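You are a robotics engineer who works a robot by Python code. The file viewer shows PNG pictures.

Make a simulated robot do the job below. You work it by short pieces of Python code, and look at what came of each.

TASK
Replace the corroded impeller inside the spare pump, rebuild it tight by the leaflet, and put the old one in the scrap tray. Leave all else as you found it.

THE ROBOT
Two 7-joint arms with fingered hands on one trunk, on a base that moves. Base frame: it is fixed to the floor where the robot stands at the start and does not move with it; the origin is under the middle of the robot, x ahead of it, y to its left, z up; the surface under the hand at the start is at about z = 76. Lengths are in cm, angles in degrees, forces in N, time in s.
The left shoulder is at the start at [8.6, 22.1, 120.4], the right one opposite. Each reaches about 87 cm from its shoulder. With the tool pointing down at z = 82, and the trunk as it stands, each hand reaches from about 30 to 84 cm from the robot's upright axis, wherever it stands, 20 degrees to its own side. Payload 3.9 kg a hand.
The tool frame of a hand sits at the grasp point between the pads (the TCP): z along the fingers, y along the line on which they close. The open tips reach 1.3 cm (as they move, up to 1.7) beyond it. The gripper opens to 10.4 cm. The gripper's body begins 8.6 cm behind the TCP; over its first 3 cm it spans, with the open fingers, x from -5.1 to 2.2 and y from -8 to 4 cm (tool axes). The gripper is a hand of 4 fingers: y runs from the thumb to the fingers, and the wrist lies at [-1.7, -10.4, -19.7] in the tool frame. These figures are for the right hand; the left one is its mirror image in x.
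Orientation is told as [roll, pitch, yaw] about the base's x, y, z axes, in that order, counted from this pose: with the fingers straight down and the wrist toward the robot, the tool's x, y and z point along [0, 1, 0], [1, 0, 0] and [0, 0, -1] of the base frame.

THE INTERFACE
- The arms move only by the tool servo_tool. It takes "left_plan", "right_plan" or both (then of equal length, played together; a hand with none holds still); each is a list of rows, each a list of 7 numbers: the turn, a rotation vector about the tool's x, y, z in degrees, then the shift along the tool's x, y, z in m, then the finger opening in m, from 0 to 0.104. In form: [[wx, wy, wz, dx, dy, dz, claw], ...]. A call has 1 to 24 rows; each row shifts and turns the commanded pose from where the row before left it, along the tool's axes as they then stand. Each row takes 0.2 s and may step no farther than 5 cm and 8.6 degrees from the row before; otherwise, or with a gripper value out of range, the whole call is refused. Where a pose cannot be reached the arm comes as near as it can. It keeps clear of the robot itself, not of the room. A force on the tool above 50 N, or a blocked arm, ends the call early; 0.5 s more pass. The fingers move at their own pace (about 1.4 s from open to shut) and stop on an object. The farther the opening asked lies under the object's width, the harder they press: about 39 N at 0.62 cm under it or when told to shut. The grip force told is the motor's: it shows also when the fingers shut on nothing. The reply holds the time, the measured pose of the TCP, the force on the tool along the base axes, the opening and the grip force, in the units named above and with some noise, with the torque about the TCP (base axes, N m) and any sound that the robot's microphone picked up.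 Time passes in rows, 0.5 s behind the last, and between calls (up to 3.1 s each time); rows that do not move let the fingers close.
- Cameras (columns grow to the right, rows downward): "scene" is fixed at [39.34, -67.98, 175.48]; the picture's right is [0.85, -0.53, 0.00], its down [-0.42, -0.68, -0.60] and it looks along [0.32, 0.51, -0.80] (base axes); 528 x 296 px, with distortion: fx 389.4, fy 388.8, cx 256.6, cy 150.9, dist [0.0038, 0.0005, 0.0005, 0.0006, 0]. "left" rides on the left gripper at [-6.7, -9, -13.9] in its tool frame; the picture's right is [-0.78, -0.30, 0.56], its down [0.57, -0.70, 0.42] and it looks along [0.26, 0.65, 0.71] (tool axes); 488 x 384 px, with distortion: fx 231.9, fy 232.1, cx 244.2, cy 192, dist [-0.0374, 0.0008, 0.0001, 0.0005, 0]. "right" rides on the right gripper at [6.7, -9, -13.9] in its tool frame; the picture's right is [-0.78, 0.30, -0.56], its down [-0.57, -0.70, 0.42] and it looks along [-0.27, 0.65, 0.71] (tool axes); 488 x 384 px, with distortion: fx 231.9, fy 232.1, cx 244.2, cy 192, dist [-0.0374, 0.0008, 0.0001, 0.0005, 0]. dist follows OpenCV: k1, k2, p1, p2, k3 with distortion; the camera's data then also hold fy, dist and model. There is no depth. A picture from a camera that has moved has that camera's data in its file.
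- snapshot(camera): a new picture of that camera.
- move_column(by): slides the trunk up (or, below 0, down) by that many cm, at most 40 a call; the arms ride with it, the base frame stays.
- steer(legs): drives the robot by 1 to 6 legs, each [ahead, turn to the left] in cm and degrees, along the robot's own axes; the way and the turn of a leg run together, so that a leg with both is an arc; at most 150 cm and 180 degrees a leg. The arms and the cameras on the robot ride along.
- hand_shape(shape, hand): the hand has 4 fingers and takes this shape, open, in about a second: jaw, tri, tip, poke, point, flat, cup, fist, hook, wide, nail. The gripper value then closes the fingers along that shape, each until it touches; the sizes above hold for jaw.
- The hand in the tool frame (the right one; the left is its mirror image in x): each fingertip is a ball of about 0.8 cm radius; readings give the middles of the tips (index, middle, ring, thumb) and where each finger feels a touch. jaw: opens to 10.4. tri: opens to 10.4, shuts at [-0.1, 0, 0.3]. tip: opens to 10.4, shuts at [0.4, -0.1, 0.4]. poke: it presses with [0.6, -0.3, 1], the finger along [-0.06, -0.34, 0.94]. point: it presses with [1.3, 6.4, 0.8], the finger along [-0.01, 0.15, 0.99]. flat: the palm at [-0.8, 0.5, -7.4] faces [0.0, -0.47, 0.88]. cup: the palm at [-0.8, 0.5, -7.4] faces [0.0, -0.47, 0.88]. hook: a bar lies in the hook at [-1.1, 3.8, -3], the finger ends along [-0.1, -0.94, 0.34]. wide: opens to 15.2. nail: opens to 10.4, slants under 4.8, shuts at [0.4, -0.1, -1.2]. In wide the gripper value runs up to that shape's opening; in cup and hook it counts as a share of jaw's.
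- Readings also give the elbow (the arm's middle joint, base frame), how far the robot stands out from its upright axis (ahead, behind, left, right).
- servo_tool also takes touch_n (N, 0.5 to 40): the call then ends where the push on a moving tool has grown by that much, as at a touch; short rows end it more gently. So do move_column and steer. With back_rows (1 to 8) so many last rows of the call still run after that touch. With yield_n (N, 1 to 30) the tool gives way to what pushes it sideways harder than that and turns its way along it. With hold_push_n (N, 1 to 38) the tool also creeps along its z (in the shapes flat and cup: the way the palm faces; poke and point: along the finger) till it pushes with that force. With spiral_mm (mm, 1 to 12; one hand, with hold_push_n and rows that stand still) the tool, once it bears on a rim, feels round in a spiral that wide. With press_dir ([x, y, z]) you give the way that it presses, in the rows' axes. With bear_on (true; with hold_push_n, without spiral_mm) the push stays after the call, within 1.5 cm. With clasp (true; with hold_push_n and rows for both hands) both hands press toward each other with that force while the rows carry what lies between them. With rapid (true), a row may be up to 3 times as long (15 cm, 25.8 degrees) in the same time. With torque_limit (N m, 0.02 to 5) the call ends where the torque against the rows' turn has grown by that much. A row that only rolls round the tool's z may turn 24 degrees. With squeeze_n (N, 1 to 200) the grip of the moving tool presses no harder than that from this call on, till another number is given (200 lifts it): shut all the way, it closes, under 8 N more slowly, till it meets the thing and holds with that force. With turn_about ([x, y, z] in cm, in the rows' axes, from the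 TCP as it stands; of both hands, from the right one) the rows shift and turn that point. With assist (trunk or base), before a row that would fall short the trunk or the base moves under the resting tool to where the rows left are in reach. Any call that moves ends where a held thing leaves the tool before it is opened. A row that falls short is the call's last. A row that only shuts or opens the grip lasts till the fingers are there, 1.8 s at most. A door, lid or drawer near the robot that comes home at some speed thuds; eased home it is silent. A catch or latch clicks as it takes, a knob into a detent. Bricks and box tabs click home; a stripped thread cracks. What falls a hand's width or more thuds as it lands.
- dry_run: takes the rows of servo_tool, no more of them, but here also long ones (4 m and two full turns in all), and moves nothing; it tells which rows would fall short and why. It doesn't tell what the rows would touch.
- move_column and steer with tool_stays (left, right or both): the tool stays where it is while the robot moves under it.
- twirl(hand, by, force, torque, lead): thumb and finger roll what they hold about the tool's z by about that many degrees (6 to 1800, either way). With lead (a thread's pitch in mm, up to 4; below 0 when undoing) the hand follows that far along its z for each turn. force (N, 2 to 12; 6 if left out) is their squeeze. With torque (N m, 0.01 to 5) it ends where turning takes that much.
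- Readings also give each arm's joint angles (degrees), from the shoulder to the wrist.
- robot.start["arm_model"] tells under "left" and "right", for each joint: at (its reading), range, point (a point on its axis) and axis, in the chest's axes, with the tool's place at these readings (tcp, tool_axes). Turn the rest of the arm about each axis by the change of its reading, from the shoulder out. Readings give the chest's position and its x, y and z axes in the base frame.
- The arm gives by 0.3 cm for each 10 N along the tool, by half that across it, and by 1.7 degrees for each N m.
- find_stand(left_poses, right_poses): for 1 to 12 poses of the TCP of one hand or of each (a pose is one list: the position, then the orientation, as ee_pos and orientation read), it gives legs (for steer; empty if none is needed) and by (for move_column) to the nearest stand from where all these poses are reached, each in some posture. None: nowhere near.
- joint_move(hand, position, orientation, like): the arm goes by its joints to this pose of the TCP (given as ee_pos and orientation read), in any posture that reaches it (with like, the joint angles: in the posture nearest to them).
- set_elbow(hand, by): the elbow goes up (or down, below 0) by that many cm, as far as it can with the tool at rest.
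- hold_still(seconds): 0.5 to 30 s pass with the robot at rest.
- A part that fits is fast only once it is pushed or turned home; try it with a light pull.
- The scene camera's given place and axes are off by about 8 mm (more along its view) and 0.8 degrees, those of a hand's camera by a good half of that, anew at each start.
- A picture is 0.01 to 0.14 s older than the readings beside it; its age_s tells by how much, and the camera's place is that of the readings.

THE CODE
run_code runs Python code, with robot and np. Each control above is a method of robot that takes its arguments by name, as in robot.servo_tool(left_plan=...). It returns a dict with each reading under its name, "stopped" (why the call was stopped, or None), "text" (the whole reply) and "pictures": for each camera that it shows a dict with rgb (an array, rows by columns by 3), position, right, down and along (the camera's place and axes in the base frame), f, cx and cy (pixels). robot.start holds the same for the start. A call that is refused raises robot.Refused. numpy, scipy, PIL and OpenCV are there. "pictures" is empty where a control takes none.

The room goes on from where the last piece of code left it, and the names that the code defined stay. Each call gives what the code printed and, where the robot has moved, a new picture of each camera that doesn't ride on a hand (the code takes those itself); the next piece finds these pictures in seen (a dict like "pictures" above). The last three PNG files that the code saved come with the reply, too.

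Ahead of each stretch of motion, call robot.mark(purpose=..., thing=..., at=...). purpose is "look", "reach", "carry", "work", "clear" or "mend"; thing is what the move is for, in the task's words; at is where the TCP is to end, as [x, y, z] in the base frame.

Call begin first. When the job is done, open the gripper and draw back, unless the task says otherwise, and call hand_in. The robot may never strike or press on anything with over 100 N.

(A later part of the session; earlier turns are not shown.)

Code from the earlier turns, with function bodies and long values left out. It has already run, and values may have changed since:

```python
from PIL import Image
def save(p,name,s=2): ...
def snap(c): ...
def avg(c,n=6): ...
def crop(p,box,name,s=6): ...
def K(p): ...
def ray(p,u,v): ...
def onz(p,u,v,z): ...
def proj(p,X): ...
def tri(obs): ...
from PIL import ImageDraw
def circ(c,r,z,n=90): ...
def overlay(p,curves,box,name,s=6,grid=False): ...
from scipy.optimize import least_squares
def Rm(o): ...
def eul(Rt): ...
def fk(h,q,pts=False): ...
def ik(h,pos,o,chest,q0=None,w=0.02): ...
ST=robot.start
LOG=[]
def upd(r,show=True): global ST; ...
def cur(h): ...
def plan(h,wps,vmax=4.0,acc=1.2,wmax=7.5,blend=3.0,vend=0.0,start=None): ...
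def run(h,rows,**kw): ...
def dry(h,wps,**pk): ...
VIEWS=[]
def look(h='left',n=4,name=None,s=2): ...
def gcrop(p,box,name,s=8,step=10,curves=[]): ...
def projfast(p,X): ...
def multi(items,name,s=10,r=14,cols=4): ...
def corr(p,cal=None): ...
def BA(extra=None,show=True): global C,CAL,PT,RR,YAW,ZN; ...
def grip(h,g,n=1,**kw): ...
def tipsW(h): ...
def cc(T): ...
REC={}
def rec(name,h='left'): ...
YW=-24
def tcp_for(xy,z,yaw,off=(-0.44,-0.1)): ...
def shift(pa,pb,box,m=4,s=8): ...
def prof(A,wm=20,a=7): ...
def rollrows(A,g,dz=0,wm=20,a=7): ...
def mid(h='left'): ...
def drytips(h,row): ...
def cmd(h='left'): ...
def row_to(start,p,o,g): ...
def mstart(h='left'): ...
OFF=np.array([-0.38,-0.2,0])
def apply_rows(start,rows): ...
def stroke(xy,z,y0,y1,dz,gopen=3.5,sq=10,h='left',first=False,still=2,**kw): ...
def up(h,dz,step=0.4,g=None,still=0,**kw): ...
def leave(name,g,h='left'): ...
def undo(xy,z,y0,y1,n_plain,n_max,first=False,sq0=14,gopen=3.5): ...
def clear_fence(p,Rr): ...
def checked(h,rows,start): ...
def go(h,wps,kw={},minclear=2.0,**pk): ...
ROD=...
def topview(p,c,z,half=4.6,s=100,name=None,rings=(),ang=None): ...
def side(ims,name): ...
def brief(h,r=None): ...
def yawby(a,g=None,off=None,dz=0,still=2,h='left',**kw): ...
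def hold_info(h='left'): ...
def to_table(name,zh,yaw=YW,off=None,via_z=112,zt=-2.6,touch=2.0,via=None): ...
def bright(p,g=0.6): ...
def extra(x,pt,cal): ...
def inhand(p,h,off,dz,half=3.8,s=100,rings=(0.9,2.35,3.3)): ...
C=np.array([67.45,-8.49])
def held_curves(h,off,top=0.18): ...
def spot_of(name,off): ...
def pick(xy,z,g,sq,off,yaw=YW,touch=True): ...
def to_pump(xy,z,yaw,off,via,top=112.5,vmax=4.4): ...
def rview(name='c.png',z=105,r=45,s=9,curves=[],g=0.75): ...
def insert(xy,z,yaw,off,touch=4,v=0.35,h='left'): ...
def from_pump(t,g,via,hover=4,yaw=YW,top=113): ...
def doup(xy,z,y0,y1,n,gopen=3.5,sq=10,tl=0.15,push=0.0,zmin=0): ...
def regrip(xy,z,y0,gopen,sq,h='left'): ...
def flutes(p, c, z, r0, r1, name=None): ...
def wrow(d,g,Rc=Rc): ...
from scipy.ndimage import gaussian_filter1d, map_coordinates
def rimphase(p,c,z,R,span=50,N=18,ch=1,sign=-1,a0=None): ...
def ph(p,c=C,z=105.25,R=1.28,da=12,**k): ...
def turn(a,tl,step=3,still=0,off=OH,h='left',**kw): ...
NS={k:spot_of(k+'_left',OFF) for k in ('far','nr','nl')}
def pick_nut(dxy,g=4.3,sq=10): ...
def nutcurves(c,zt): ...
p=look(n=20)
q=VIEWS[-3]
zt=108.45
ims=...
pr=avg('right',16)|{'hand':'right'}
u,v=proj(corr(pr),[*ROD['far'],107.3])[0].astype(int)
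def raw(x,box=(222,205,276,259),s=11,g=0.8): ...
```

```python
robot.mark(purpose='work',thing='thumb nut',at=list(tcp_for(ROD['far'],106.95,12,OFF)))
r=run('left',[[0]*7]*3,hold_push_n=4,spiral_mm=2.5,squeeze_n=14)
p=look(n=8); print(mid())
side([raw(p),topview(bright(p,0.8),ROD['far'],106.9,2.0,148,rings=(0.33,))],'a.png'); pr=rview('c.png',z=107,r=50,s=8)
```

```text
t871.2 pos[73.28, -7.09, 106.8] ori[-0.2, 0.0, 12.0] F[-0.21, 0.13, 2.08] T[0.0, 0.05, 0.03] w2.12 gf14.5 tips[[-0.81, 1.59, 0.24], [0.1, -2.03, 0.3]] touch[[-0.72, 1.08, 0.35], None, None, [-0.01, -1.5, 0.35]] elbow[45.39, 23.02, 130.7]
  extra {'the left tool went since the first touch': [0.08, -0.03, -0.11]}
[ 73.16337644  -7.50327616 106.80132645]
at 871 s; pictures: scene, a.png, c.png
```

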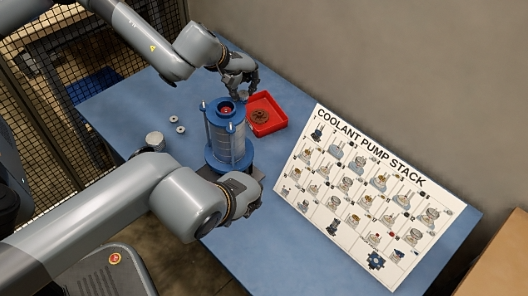

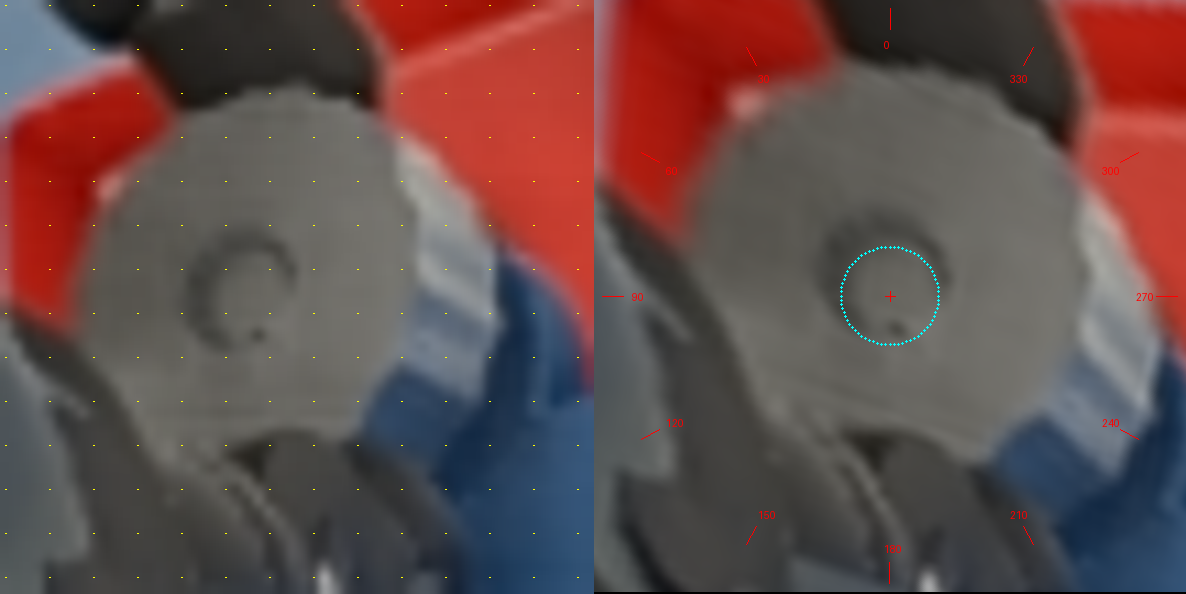

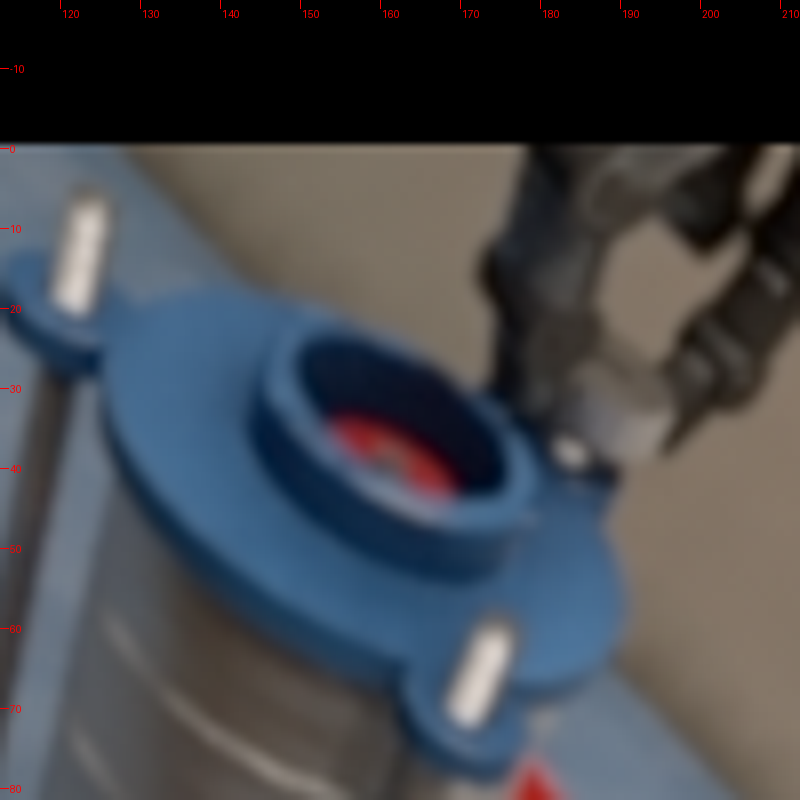

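```python
print(mstart()[0])
for A in (112,125,140,-10,-20,-30):
    rows=[[0,0,A/20,0,0,0,0]]*20
    try: print(A,robot.dry_run(left_plan=rows,turn_about=list(OFF))['text'][:200])
    except Exception as e: print(A,robot.dry_run(left_plan=rows)['text'][:200])
for r in LOG:
    if 270<r['time']<300: print(r['time'],r['left_ee_pos'],r['left_orientation'],r['left_joint angles'],r['left_elbow'])
```

```text
[ 73.06220596  -7.42699192 106.5804187 ]
112 every row is in reach
left fingertips at the last pose, as now bent (base frame): [[72.3, -9.1, 106.3], [74.5, -7.7, 112.4], [76.4, -7.7, 113.0], [73.8, -5.8, 106.3]]
125 every row is in reach
left fingertips at the last pose, as now bent (base frame): [[72.0, -8.9, 106.3], [74.4, -8.0, 112.4], [76.3, -8.5, 113.0], [74.2, -6.0, 106.3]]
140 left hand would fall short: row 18, 19, 20 (row 18: the arm is stretched; short by 0.1 cm and 3.0 degrees; no clear posture reaches the last pose from here; it does with the base 10.0 cm ahead and 0.0
-10 every row is in reach
left fingertips at the last pose, as now bent (base frame): [[74.9, -7.2, 106.3], [72.5, -6.1, 112.4], [71.5, -4.4, 113.0], [71.2, -7.7, 106.3]]
-20 every row is in reach
left fingertips at the last pose, as now bent (base frame): [[74.8, -6.9, 106.3], [72.3, -6.2, 112.4], [71.0, -4.7, 113.0], [71.3, -8.0, 106.3]]
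-30 every row is in reach
left fingertips at the last pose, as now bent (base frame): [[74.7, -6.6, 106.3], [72.1, -6.3, 112.4], [70.6, -5.1, 113.0], [71.4, -8.3, 106.3]]
271.8 [62.32, 15.66, 78.65] [-0.3, 0.1, -24.0] [67.6, 67.7, -108.7, 111.0, 14.5, -29.1, 86.1] [36.05, 43.97, 118.62]
273.8 [62.29, 15.71, 77.61] [-0.3, 0.1, -24.0] [65.7, 66.7, -107.8, 109.4, 13.2, -28.7, 86.5] [36.06, 44.14, 117.93]
275.2 [62.29, 15.72, 77.6] [-0.3, 0.1, -24.0] [65.7, 66.7, -107.8, 109.4, 13.2, -28.7, 86.5] [36.06, 44.14, 117.93]
279.3 [73.48, -7.61, 108.63] [0.0, 0.2, -100.1] [100.3, 21.2, -75.8, 42.2, 130.9, -77.1, -60.2] [46.33, 18.93, 127.24]
280.5 [73.48, -7.7, 106.88] [0.0, 0.2, -100.0] [98.6, 21.6, -76.1, 44.4, 130.1, -75.2, -60.1] [46.51, 19.6, 126.34]
283.6 [73.3, -6.71, 106.83] [-0.3, -0.1, 11.9] [135.2, 19.4, -128.5, 87.5, 104.8, -46.1, 96.6] [39.17, 14.41, 141.09]
289.8 [73.25, -6.81, 106.84] [-0.3, 0.1, 12.2] [127.2, 25.3, -118.4, 87.7, 93.8, -55.1, 98.1] [41.17, 17.92, 139.02]
295.6 [73.24, -6.74, 107.02] [0.1, 0.1, 11.9] [120.5, 28.3, -110.2, 87.7, 86.3, -62.0, 97.6] [42.52, 20.03, 136.82]
at 871 s; pictures: scene
```

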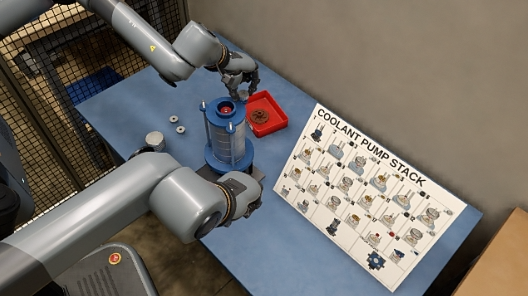

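```python
R_=ROD['far']
robot.mark(purpose='work',thing='thumb nut',at=list(tcp_for(R_,106.75,-100,OFF)))
r,F=stroke(R_+[0,-0.08],106.65,12,-100,-0.04,gopen=0,sq=10,first=True,still=0,torque_limit=0.15); p0_=look()
z,ps,st_=doup(R_,106.95,38,-100,3,gopen=3.5,push=0.05)
side([topview(bright(p,0.8),R_,106.9,1.8,120,rings=(0.33,1.4)) for p in [p0_]+ps],'a.png'); print(z,cur('left')[0]); pr=rview('c.png',z=107,r=50,s=8)
```

```text
t873.7 z106.65 mid[ 72.98  -7.13 106.43] ori[-0.1, -0.1, -100.0] F[-0.7, 2.3, 3.2] T[0.04, 0.02, 0.01] w2.01  
t880.8 z106.95 mid[ 73.06  -7.11 106.39] ori[0.0, -0.1, -100.0] F[-2.2, -0.5, 0.5] T[0.0, -0.01, 0.0] w2.22  
t887.3 z106.91 mid[ 73.09  -7.09 106.55] ori[0.4, -0.1, -100.1] F[-3.0, 1.3, -0.1] T[0.05, 0.05, 0.06] w2.27  
t893.8 z106.87 mid[ 72.81  -7.24 106.44] ori[-0.2, 0.0, -100.0] F[-5.1, 2.8, 0.0] T[0.02, -0.01, 0.04] w2.19  
106.83500000000002 [ 73.17  -7.48 106.82]
at 894 s; pictures: scene, a.png, c.png
```

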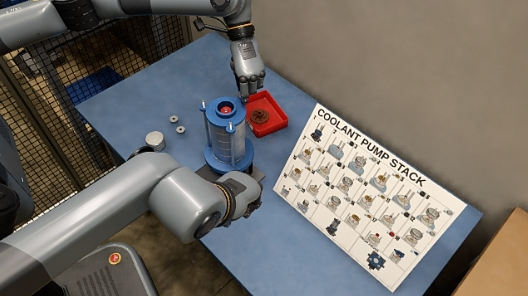

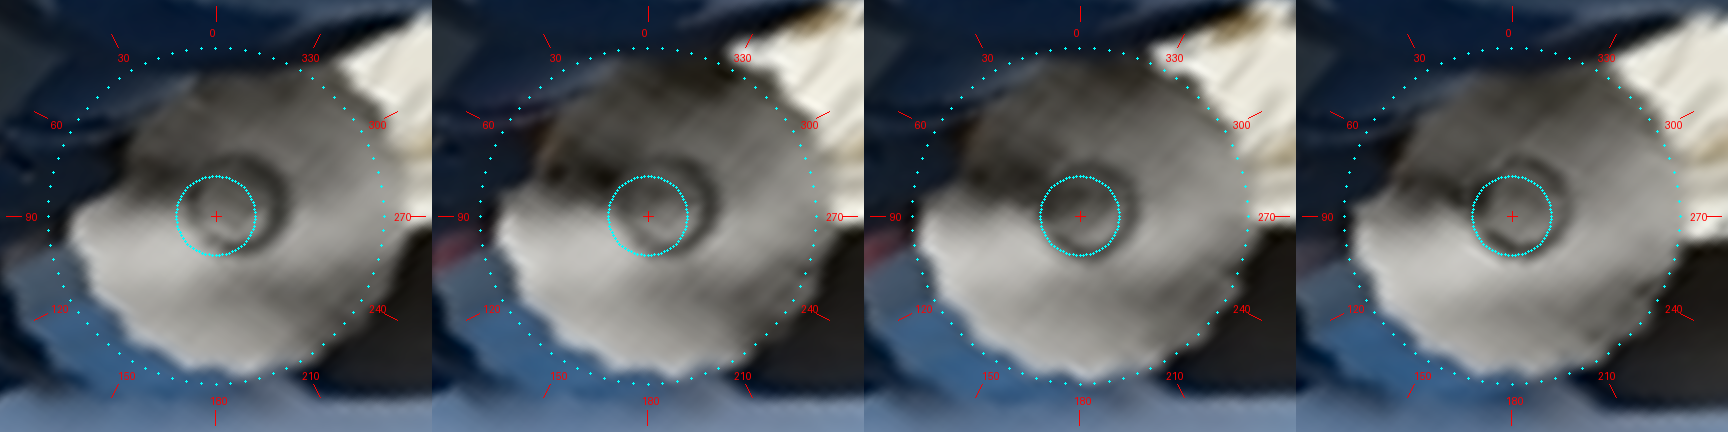

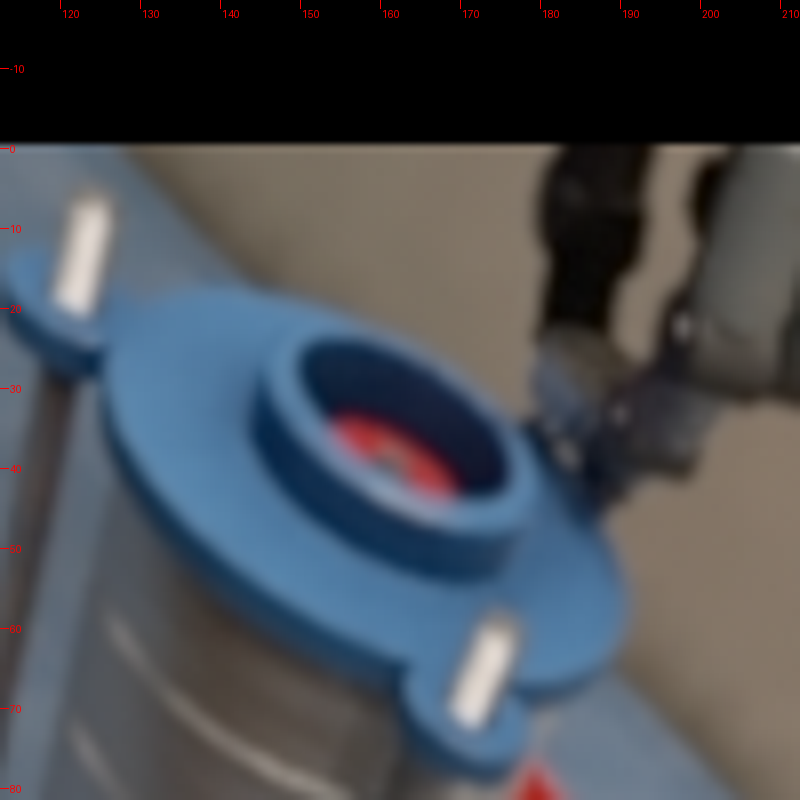

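```python
z,ps,st_=doup(R_,z,38,-100,5,gopen=3.5,zmin=106.75,sq=11,tl=0.12)
if not st_: z,ps2,st_=doup(R_,z,38,-100,3,gopen=3.5,zmin=106.72,sq=15,tl=0.11); ps+=ps2
side([topview(bright(p,0.8),R_,106.9,1.8,120,rings=(0.33,1.4)) for p in ps[-4:]],'a.png'); print(z,cur('left')[0]); pr=rview('c.png',z=107,r=50,s=8)
```

```text
t900.9 z106.84 mid[ 73.13  -7.14 106.41] ori[0.3, 0.1, -99.9] F[-4.2, 2.9, 0.0] T[0.03, 0.01, 0.0] w2.29  
t909.0 z106.80 mid[ 73.22  -7.19 106.38] ori[0.1, -0.3, -100.1] F[-4.7, 2.7, 1.4] T[0.01, 0.03, 0.02] w2.24  
t916.1 z106.76 mid[ 73.22  -7.16 106.34] ori[0.1, -0.2, -100.1] F[0.1, 1.3, 1.3] T[0.0, 0.02, 0.03] w2.16  
t922.7 z106.75 mid[ 73.13  -7.16 106.39] ori[0.3, -0.1, -100.0] F[-1.2, 0.1, -0.2] T[-0.02, 0.03, 0.03] w2.12  
t929.3 z106.75 mid[ 73.07  -7.05 106.36] ori[0.2, -0.1, -100.2] F[-3.2, -1.5, 0.6] T[-0.04, 0.02, 0.0] w2.15  
t935.8 z106.72 mid[ 73.12  -7.12 106.42] ori[-0.1, -0.3, -100.2] F[1.0, -0.9, -0.1] T[-0.01, -0.03, 0.01] w1.98  
t942.3 z106.72 mid[ 73.08  -7.21 106.5 ] ori[-0.1, -0.3, -99.9] F[-2.7, -0.2, -0.6] T[0.01, 0.01, 0.05] w2.16  
t948.9 z106.72 mid[ 73.04  -7.22 106.59] ori[0.2, 0.0, -99.8] F[-4.1, -0.7, -0.8] T[-0.07, 0.0, 0.14] w1.99  
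106.5283333333334 [ 73.42  -7.58 106.89]
at 949 s; pictures: scene, a.png, c.png
```

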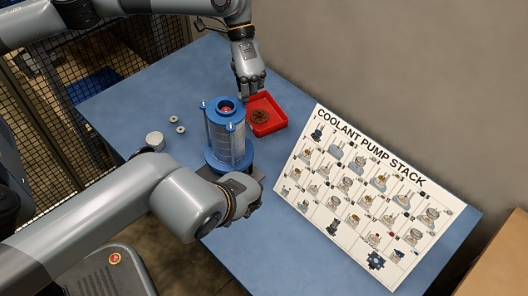

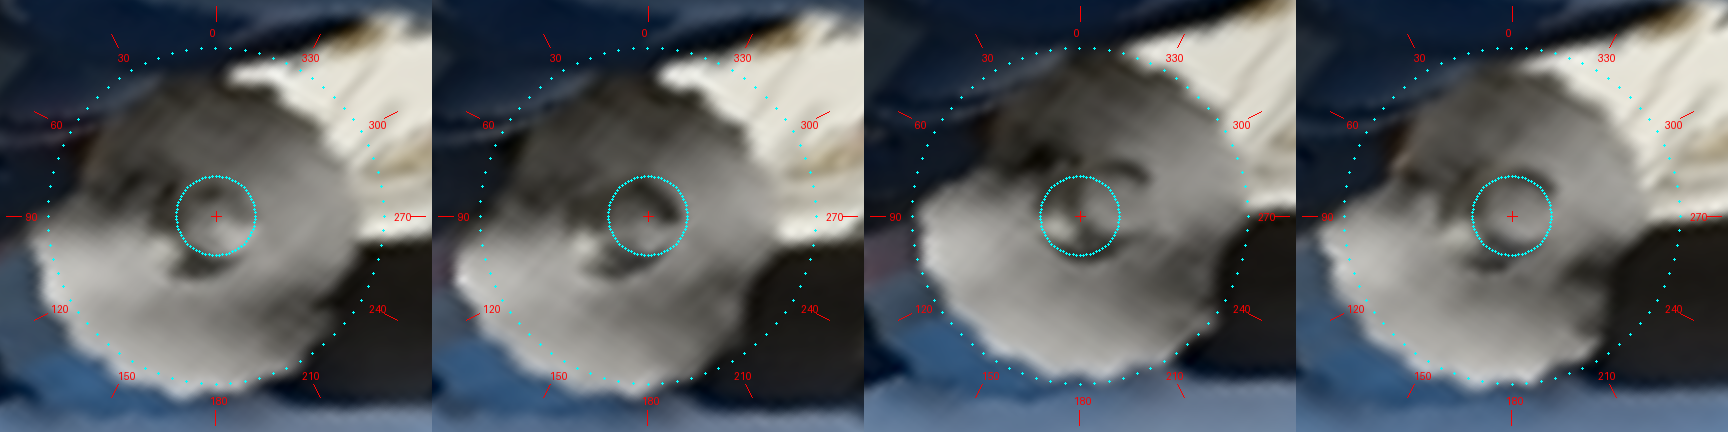

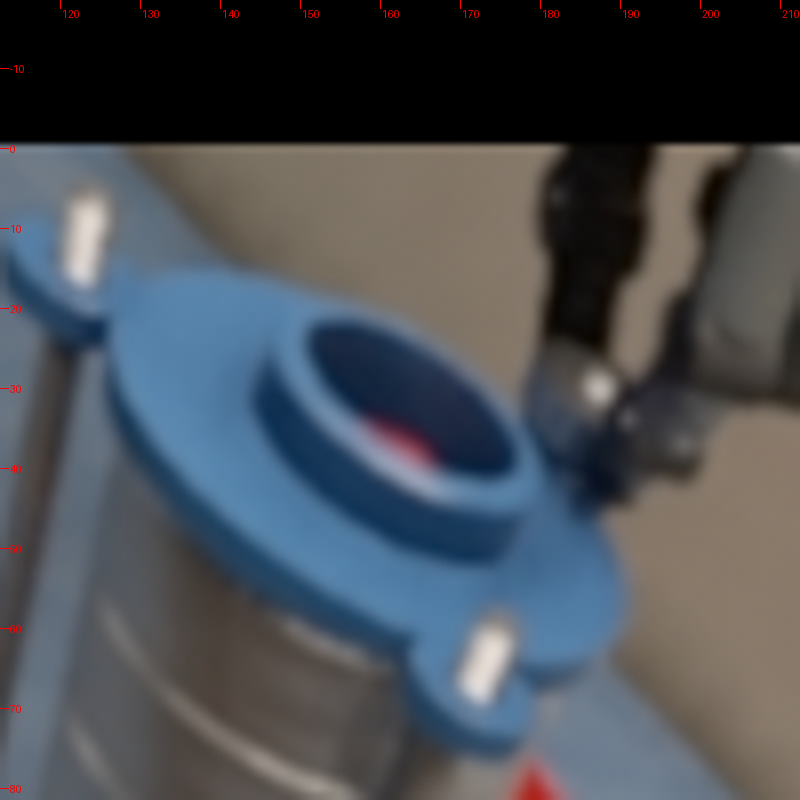

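```python
def earz(pr=None):
    pr=pr or (avg('right',10)|{'hand':'right'}); cp=corr(pr); out={}
    for k in ('nl','nr'):
        zs=np.arange(103.8,107.5,0.02); im=np.array(pr['rgb'],float)[...,0]; best=[]
        U=proj(cp,np.c_[np.tile(ROD[k],(len(zs),1)),zs])
        prof_=np.max([map_coordinates(im,[U[:,1]+0.3*d,U[:,0]+d],order=3) for d in (-1,-.5,0,.5,1,1.5)],0)
        i=np.argmax(prof_); lo=np.median(prof_[max(0,i-90):max(1,i-60)]); lo=prof_[:i+1].min(); th=(prof_[i]+lo)/2
        j=i
        while j>0 and prof_[j]>th: j-=1
        out[k]=round(float(zs[j]),2)
    return out
print('tilted',earz())
robot.mark(purpose='mend',thing='thumb nut',at=list(tcp_for(R_,106.85,38,OFF)))
r=upd(robot.servo_tool(left_plan=rollrows(-138,0,dz=-0.04),turn_about=list(OFF),squeeze_n=14)); brief('left'); print(earz())
r,F=stroke(R_,106.75,-100,38,0.04,gopen=3.5,sq=10,still=0); print(earz()); pr=rview('c.png',z=107,r=50,s=8)
```

```text
tilted {'nl': 105.62, 'nr': 105.52}
 t951.4 pos[73.03, -6.71, 106.76] ori[0.3, -0.2, 38.0] F[0.0, -0.9, 1.2] T[0.01, 0.0, -0.07] w2.05 gf12.5 tips[[-0.78, 1.52, 0.42], [0.19, -2.12, 0.31]] touch[[-0.78, 0.99, 0.44], None, None, [0.0, -1.52, 0.24]] elbow[40.87, 12.41, 137.21]
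{'nl': 104.96, 'nr': 104.86}
t958.0 z106.75 mid[ 72.98  -7.08 106.44] ori[0.0, -0.1, 38.0] F[-1.5, 2.2, -1.2] T[0.06, 0.01, -0.04] w2.02  
{'nl': 105.12, 'nr': 105.06}
at 958 s; pictures: scene, c.png
```

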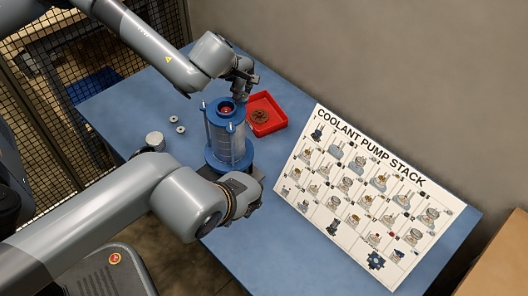

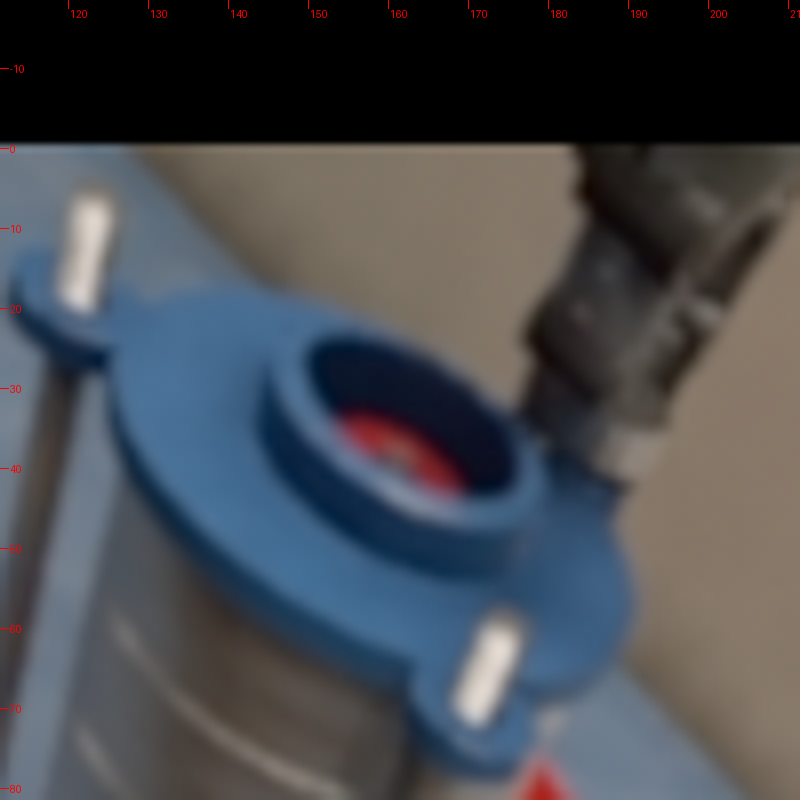

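```python
save(ps[-1],'b.png',2)
side([topview(bright(p,0.8),C,105.05,7.3,30,rings=()) for p in ps[-4:]],'a.png')
prF=avg('right',20)|{'hand':'right'}
```

```text
at 958 s; pictures: b.png, a.png
```

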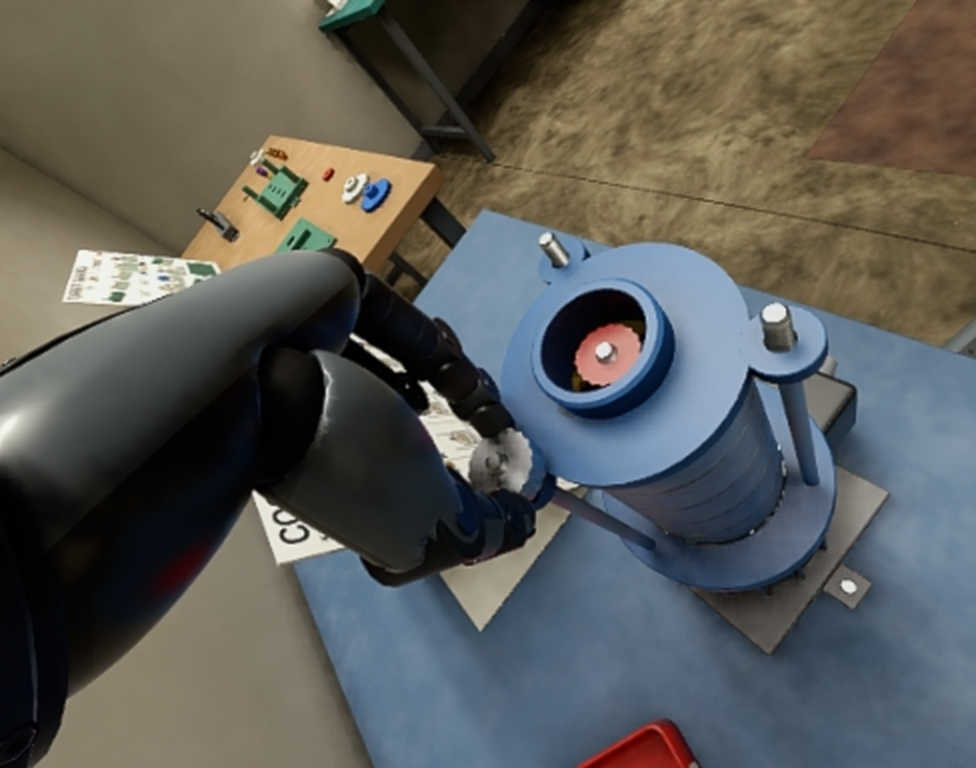

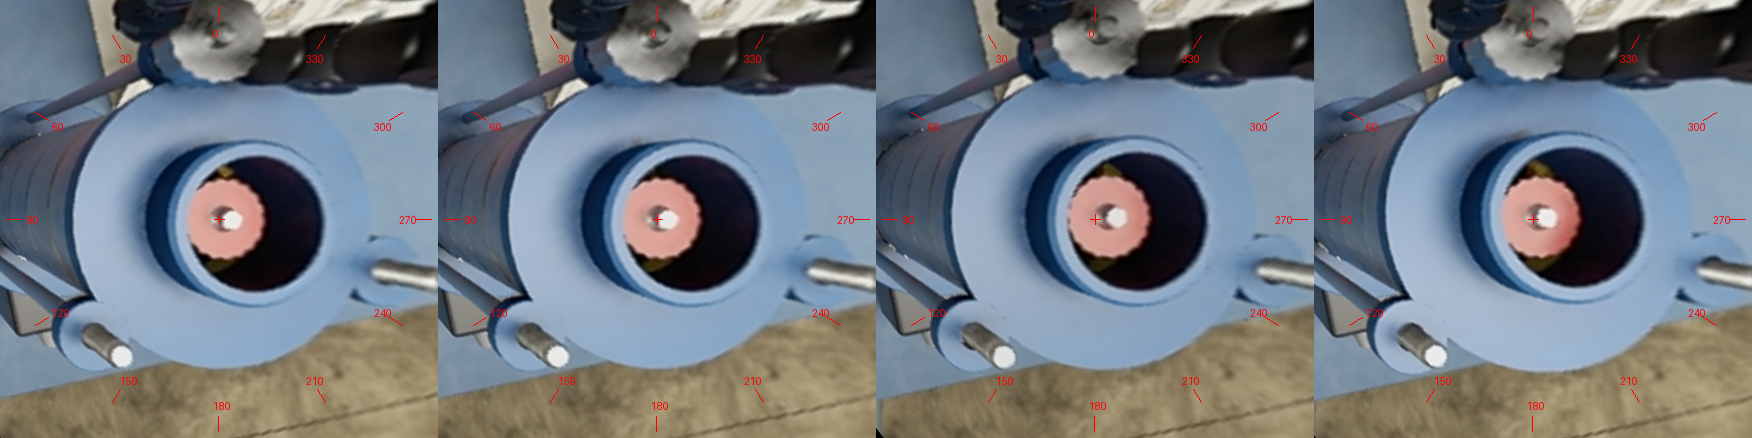

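```python
def shift_of(a,b,box,f):
    A=f(np.array(a['rgb'],np.float32)); B=f(np.array(b['rgb'],np.float32)); u0,v0,u1,v1=box
    vv,uu=np.mgrid[v0:v1,u0:u1].astype(float); Aa=A[v0:v1,u0:u1]
    def res(x): return (map_coordinates(B,[vv+x[1],uu+x[0]],order=3)*x[2]+x[3]-Aa).ravel()
    return least_squares(res,[0,0,1,0],diff_step=None,x_scale=[1,1,0.1,10]).x[:2]
blue=lambda I: 100*(I[...,2]-I[...,0])/(I.sum(-1)+30); grey=lambda I: I.mean(-1)
def lift(ref=None):
    ref=ref or prF; p=avg('right',12); s0=shift_of(ref,p,(100,70,165,125),grey)
    s1=shift_of(ref,p,(122,30,160,70),blue)-s0
    return s0.round(2),s1.round(2)
print(lift())
robot.mark(purpose='work',thing='thumb nut',at=list(tcp_for(R_,106.75,-90,OFF)))
r=upd(robot.servo_tool(left_plan=rollrows(128,0,dz=0.035),turn_about=list(OFF),squeeze_n=11,torque_limit=0.12)); brief('left'); print(lift()); p=look(); pr=rview('c.png',z=107,r=50,s=8)
```

```text
(array([0., 0.]), array([0., 0.]))
 t961.0 pos[73.39, -7.46, 106.86] ori[0.1, -0.1, -89.6] F[0.5, 1.1, 0.3] T[-0.03, 0.01, 0.0] w2.01 gf5.3 tips[[-0.73, 1.63, 0.4], [0.03, -2.13, 0.33]] touch[[-0.67, 1.07, 0.46], None, None, [-0.17, -1.53, 0.28]] elbow[46.81, 23.69, 125.08]
(array([-0.1 , -0.13]), array([-0.16,  0.14]))
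at 961 s; pictures: scene, c.png
```

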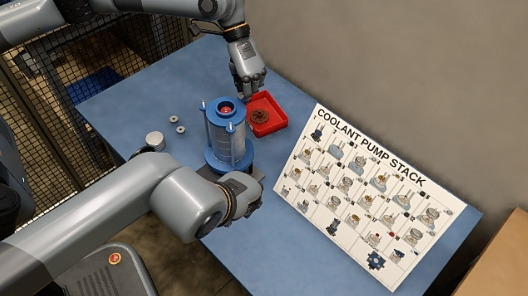

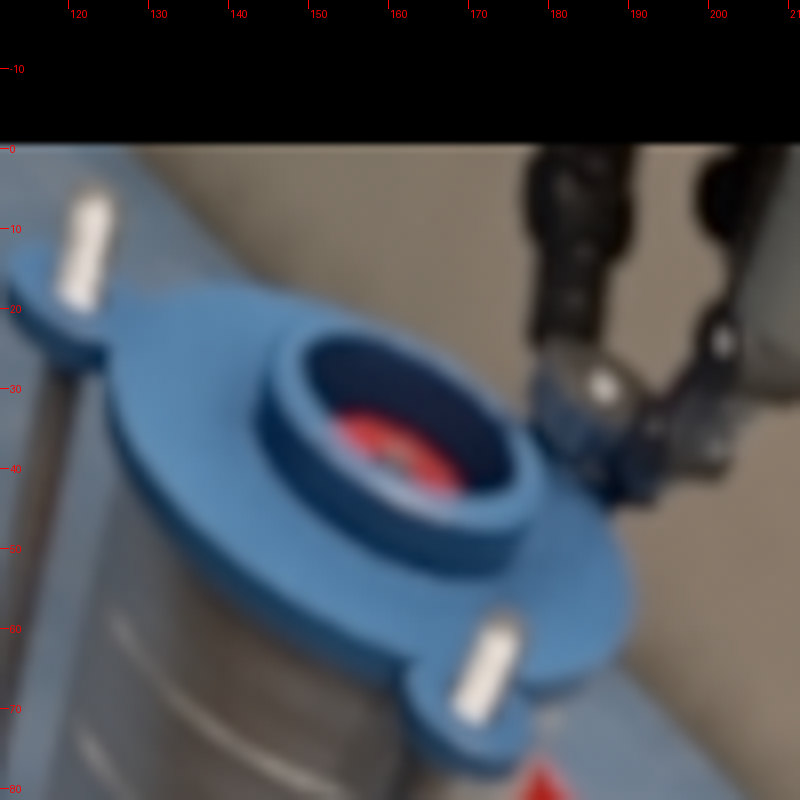

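```python
def fetch(k,via):
    t=tcp_for(NS[k]+[0.17,-0.1],77.35,YW,OFF); p0=cmd('left')[0]
    robot.mark(purpose='reach',thing='thumb nut',at=list(t))
    y0=eul(cur('left')[1])[2]
    go('left',[((p0[0],p0[1],109),None,3.5),((p0[0],p0[1]+0.5,112),(0,0,y0+0.15*(YW-y0)),3.8),(via,(0,0,YW+0.2*(y0-YW)),4.3),(t+[0,0,14],(0,0,YW),4.3),(t+[0,0,4],None,4.3),(t+[0,0,1.0],None,4.3)],blend=3,vmax=4.4)
    p=look(n=8,name='b.png'); side([inhand(p,'left',OFF,cur('left')[0][2]-77.55,3,120,rings=(1.4,))],'a.png'); print(mid())
leave('thumb nut',3.5)
fetch('nr',(66,9,110))
```

```text
 t963.3 pos[73.51, -7.47, 106.69] ori[0.2, 0.0, -89.7] F[-0.07, 0.32, -0.12] T[0.01, -0.01, -0.01] w3.27 gf0.0 tips[[-0.84, 2.4, 0.51], [-0.04, -2.68, 0.29]] touchNone elbow[46.59, 23.57, 125.04]
 t967.6 pos[62.29, 15.59, 78.36] ori[-0.2, -0.1, -23.9] F[-0.1, 0.6, 0.5] T[-0.01, 0.0, 0.0] w4.25 gf0.0 tips[[-0.9, 2.77, 0.51], [0.0, -3.03, 0.28]] touchNone elbow[35.06, 44.5, 116.04]
[61.95319451 15.32361475 78.36097738]
at 968 s; pictures: scene, b.png, a.png
```

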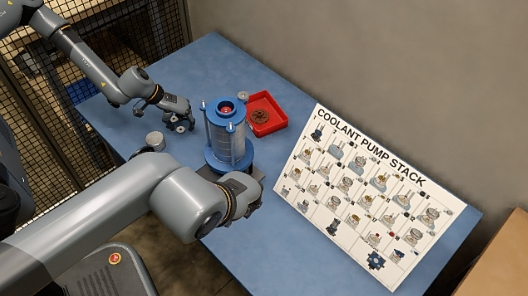

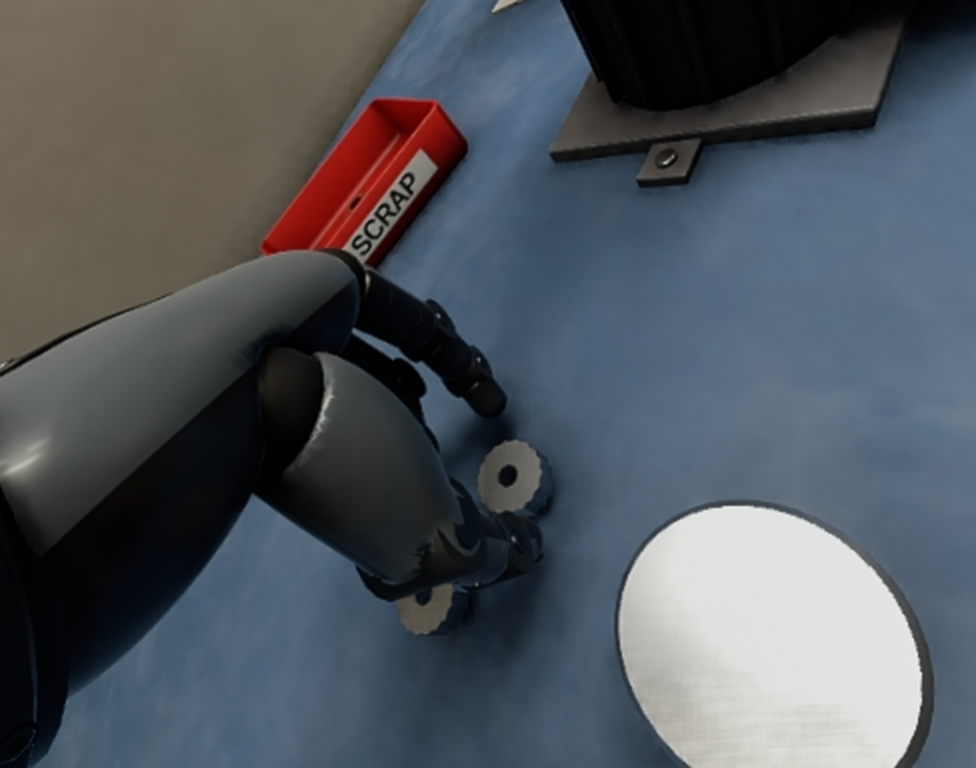

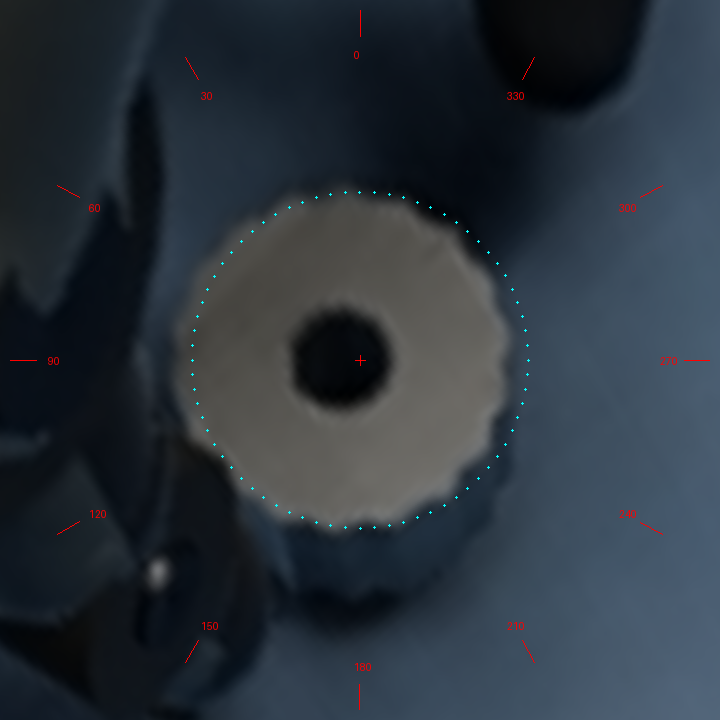

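```python
p=pick_nut((0.0,0.15)); rec('nr_pick'); assert ST['left_grip_width']>1.9
R_=ROD['nr']
robot.mark(purpose='carry',thing='thumb nut',at=list(tcp_for(R_,106.9,48,OFF)))
r=to_pump(R_,108.8,48,OFF,(63.5,9,111),top=112.5)
def nutcheck(R_,k):
    p=look(n=14); zt=cur('left')[0][2]+0.17; print(mid(),R_)
    side([raw(REC[k+'_pick']['view'],s=8,g=0.6),raw(p,s=8),topview(bright(p,0.8),R_,zt,1.8,120,rings=(1.4,0.43)),topview(bright(p,0.8),R_,105.05,1.8,120,rings=(0.33,1.15))],'a.png')
    pr=avg('right',16)|{'hand':'right'}
    u,v=proj(corr(pr),[*R_,107.3])[0].astype(int)
    gcrop(corr(bright(pr,0.7)),(u-25,v-25,u+25,v+25),'c.png',16,curves=nutcurves(R_,zt)+[circ(R_,0.33,106.9),circ(R_,0.33,105.05)])
nutcheck(R_,'nr')
```

```text
t969.3 pos[62.41, 15.69, 77.27] ori[-0.1, 0.0, -24.0] F[-0.9, -0.2, 0.4] T[-0.03, 0.05, -0.01] w4.27 gf0.2 tips[[-0.9, 2.77, 0.51], [0.0, -3.03, 0.28]] touch[None, None, None, [-0.38, -3.38, 1.34]] elbow[34.78, 44.46, 115.34]
  STOP: stopped in row 6 (left hand): the force on the tool changed by as much as was asked; the commanded pose now li
 t971.4 pos[62.42, 15.71, 77.26] ori[-0.1, 0.0, -23.9] F[-0.57, 0.09, 0.93] T[0.0, 0.02, -0.02] w2.37 gf9.7 tips[[-0.82, 1.74, 0.41], [0.14, -1.93, 0.38]] touch[[-0.65, 1.35, 0.37], None, None, [-0.04, -1.39, 0.46]] elbow[34.78, 44.46, 115.34]
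 t976.3 pos[65.78, -13.63, 108.85] ori[0.0, 0.1, 47.8] F[0.3, 0.1, 0.3] T[0.04, 0.02, -0.03] w2.37 gf9.9 tips[[-0.78, 1.68, 0.44], [0.14, -1.93, 0.38]] touch[[-0.76, 1.32, 0.4], None, None, [-0.13, -1.22, 0.27]] elbow[43.29, 11.8, 131.77]
[ 65.92716183 -14.03341452 108.85034907] [ 65.69769815 -14.02896358]
at 976 s; pictures: scene, a.png, c.png
```

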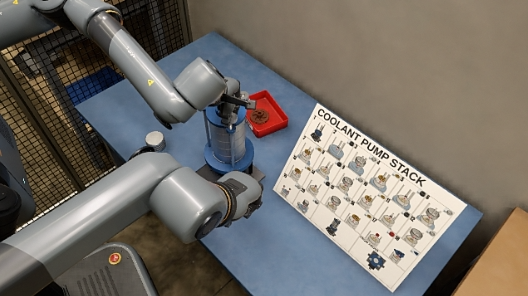

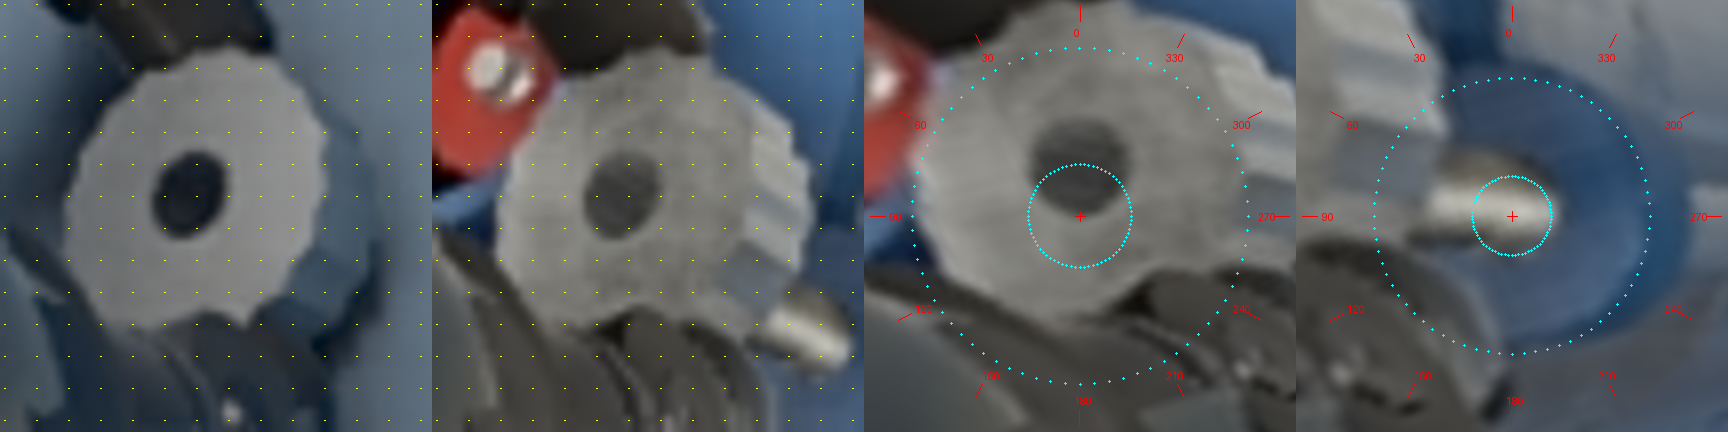

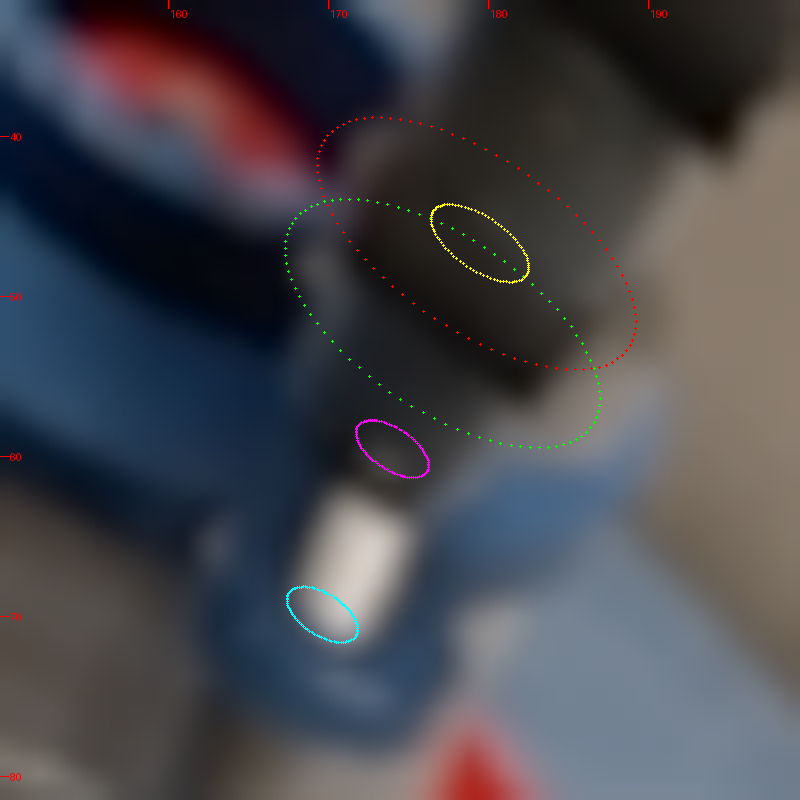

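```python
adj=np.array([-0.28,-0.02])
go('left',[(tcp_for(R_+adj,108.4,48,OFF),(0,0,48),None)],vmax=0.3,acc=0.3,kw=dict(touch_n=3))
nutcheck(R_,'nr')
```

```text
t977.2 pos[65.37, -13.67, 108.51] ori[0.1, -0.1, 48.0] F[-0.6, 0.3, -1.1] T[0.02, 0.01, 0.05] w2.37 gf9.9 tips[[-0.78, 1.68, 0.44], [0.14, -1.93, 0.38]] touch[[-0.63, 1.32, 0.46], None, None, [-0.12, -1.28, 0.31]] elbow[43.63, 12.0, 131.6]
[ 65.51856946 -14.07289712 108.50898771] [ 65.69769815 -14.02896358]
at 977 s; pictures: scene, a.png, c.png
```

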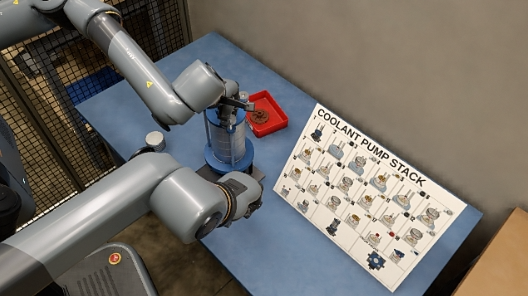

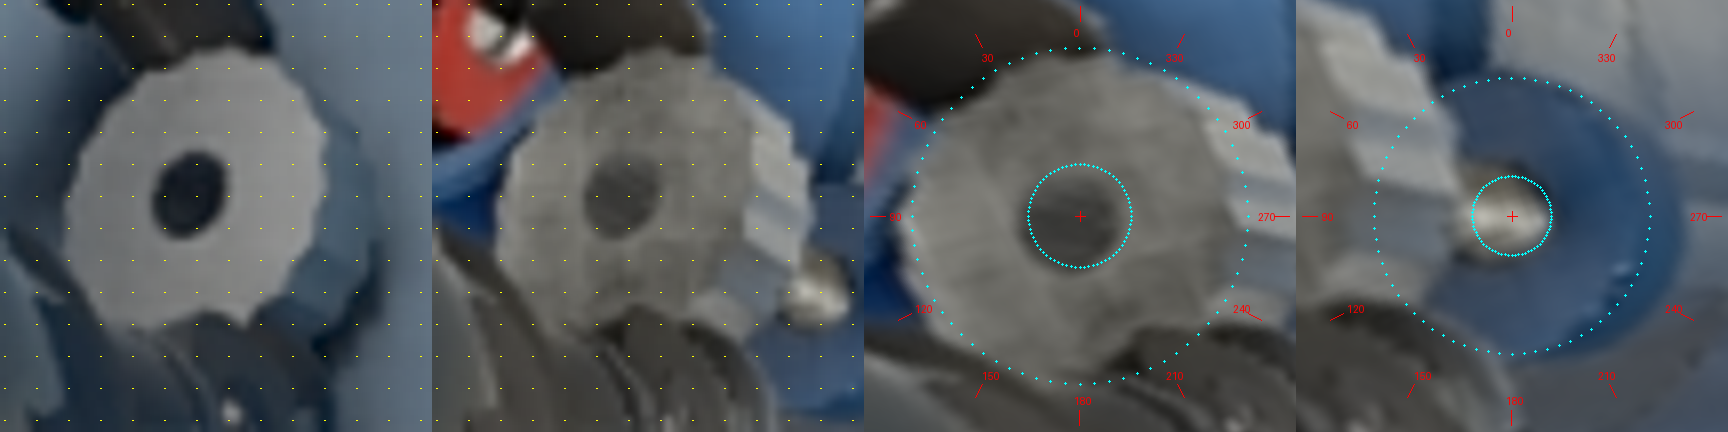

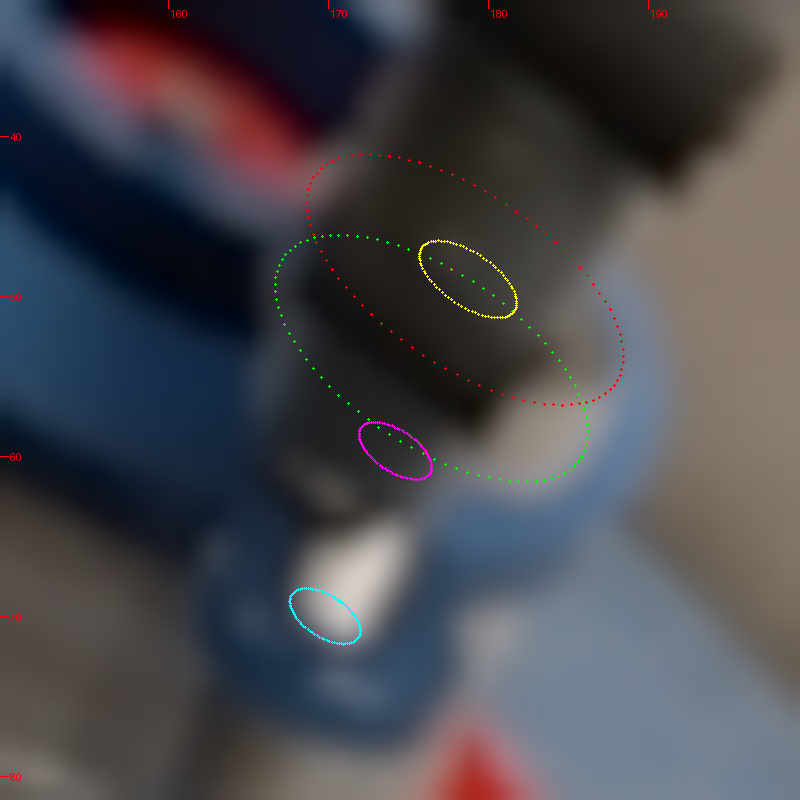

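```python
t=tcp_for(R_+adj+[0.09,-0.04],106.5,48,OFF); p0=cmd('left')[0]
r=go('left',[((t[0],t[1],p0[2]-0.15),(0,0,48),None),(t,None,None)],vmax=0.25,acc=0.3,blend=0.1,kw=dict(touch_n=4.5,squeeze_n=14))
p=look(n=8); side([raw(p),topview(bright(p,0.8),R_,106.9,2.0,148,rings=(0.33,))],'a.png'); print(mstart()[0])
```

```text
t979.6 pos[65.32, -13.69, 106.99] ori[-0.2, -0.1, 48.0] F[2.0, -0.6, 1.1] T[0.0, -0.05, -0.07] w2.3 gf13.6 tips[[-0.78, 1.68, 0.44], [0.14, -1.93, 0.38]] touch[[-0.73, 1.28, 0.37], None, None, [-0.11, -1.31, 0.26]] elbow[43.59, 12.09, 130.85]
  STOP: stopped in row 9 (left hand): the force on the tool changed by as much as was asked; the commanded pose now li
[ 65.50559857 -14.09835724 106.8997923 ]
at 980 s; pictures: scene, a.png
```

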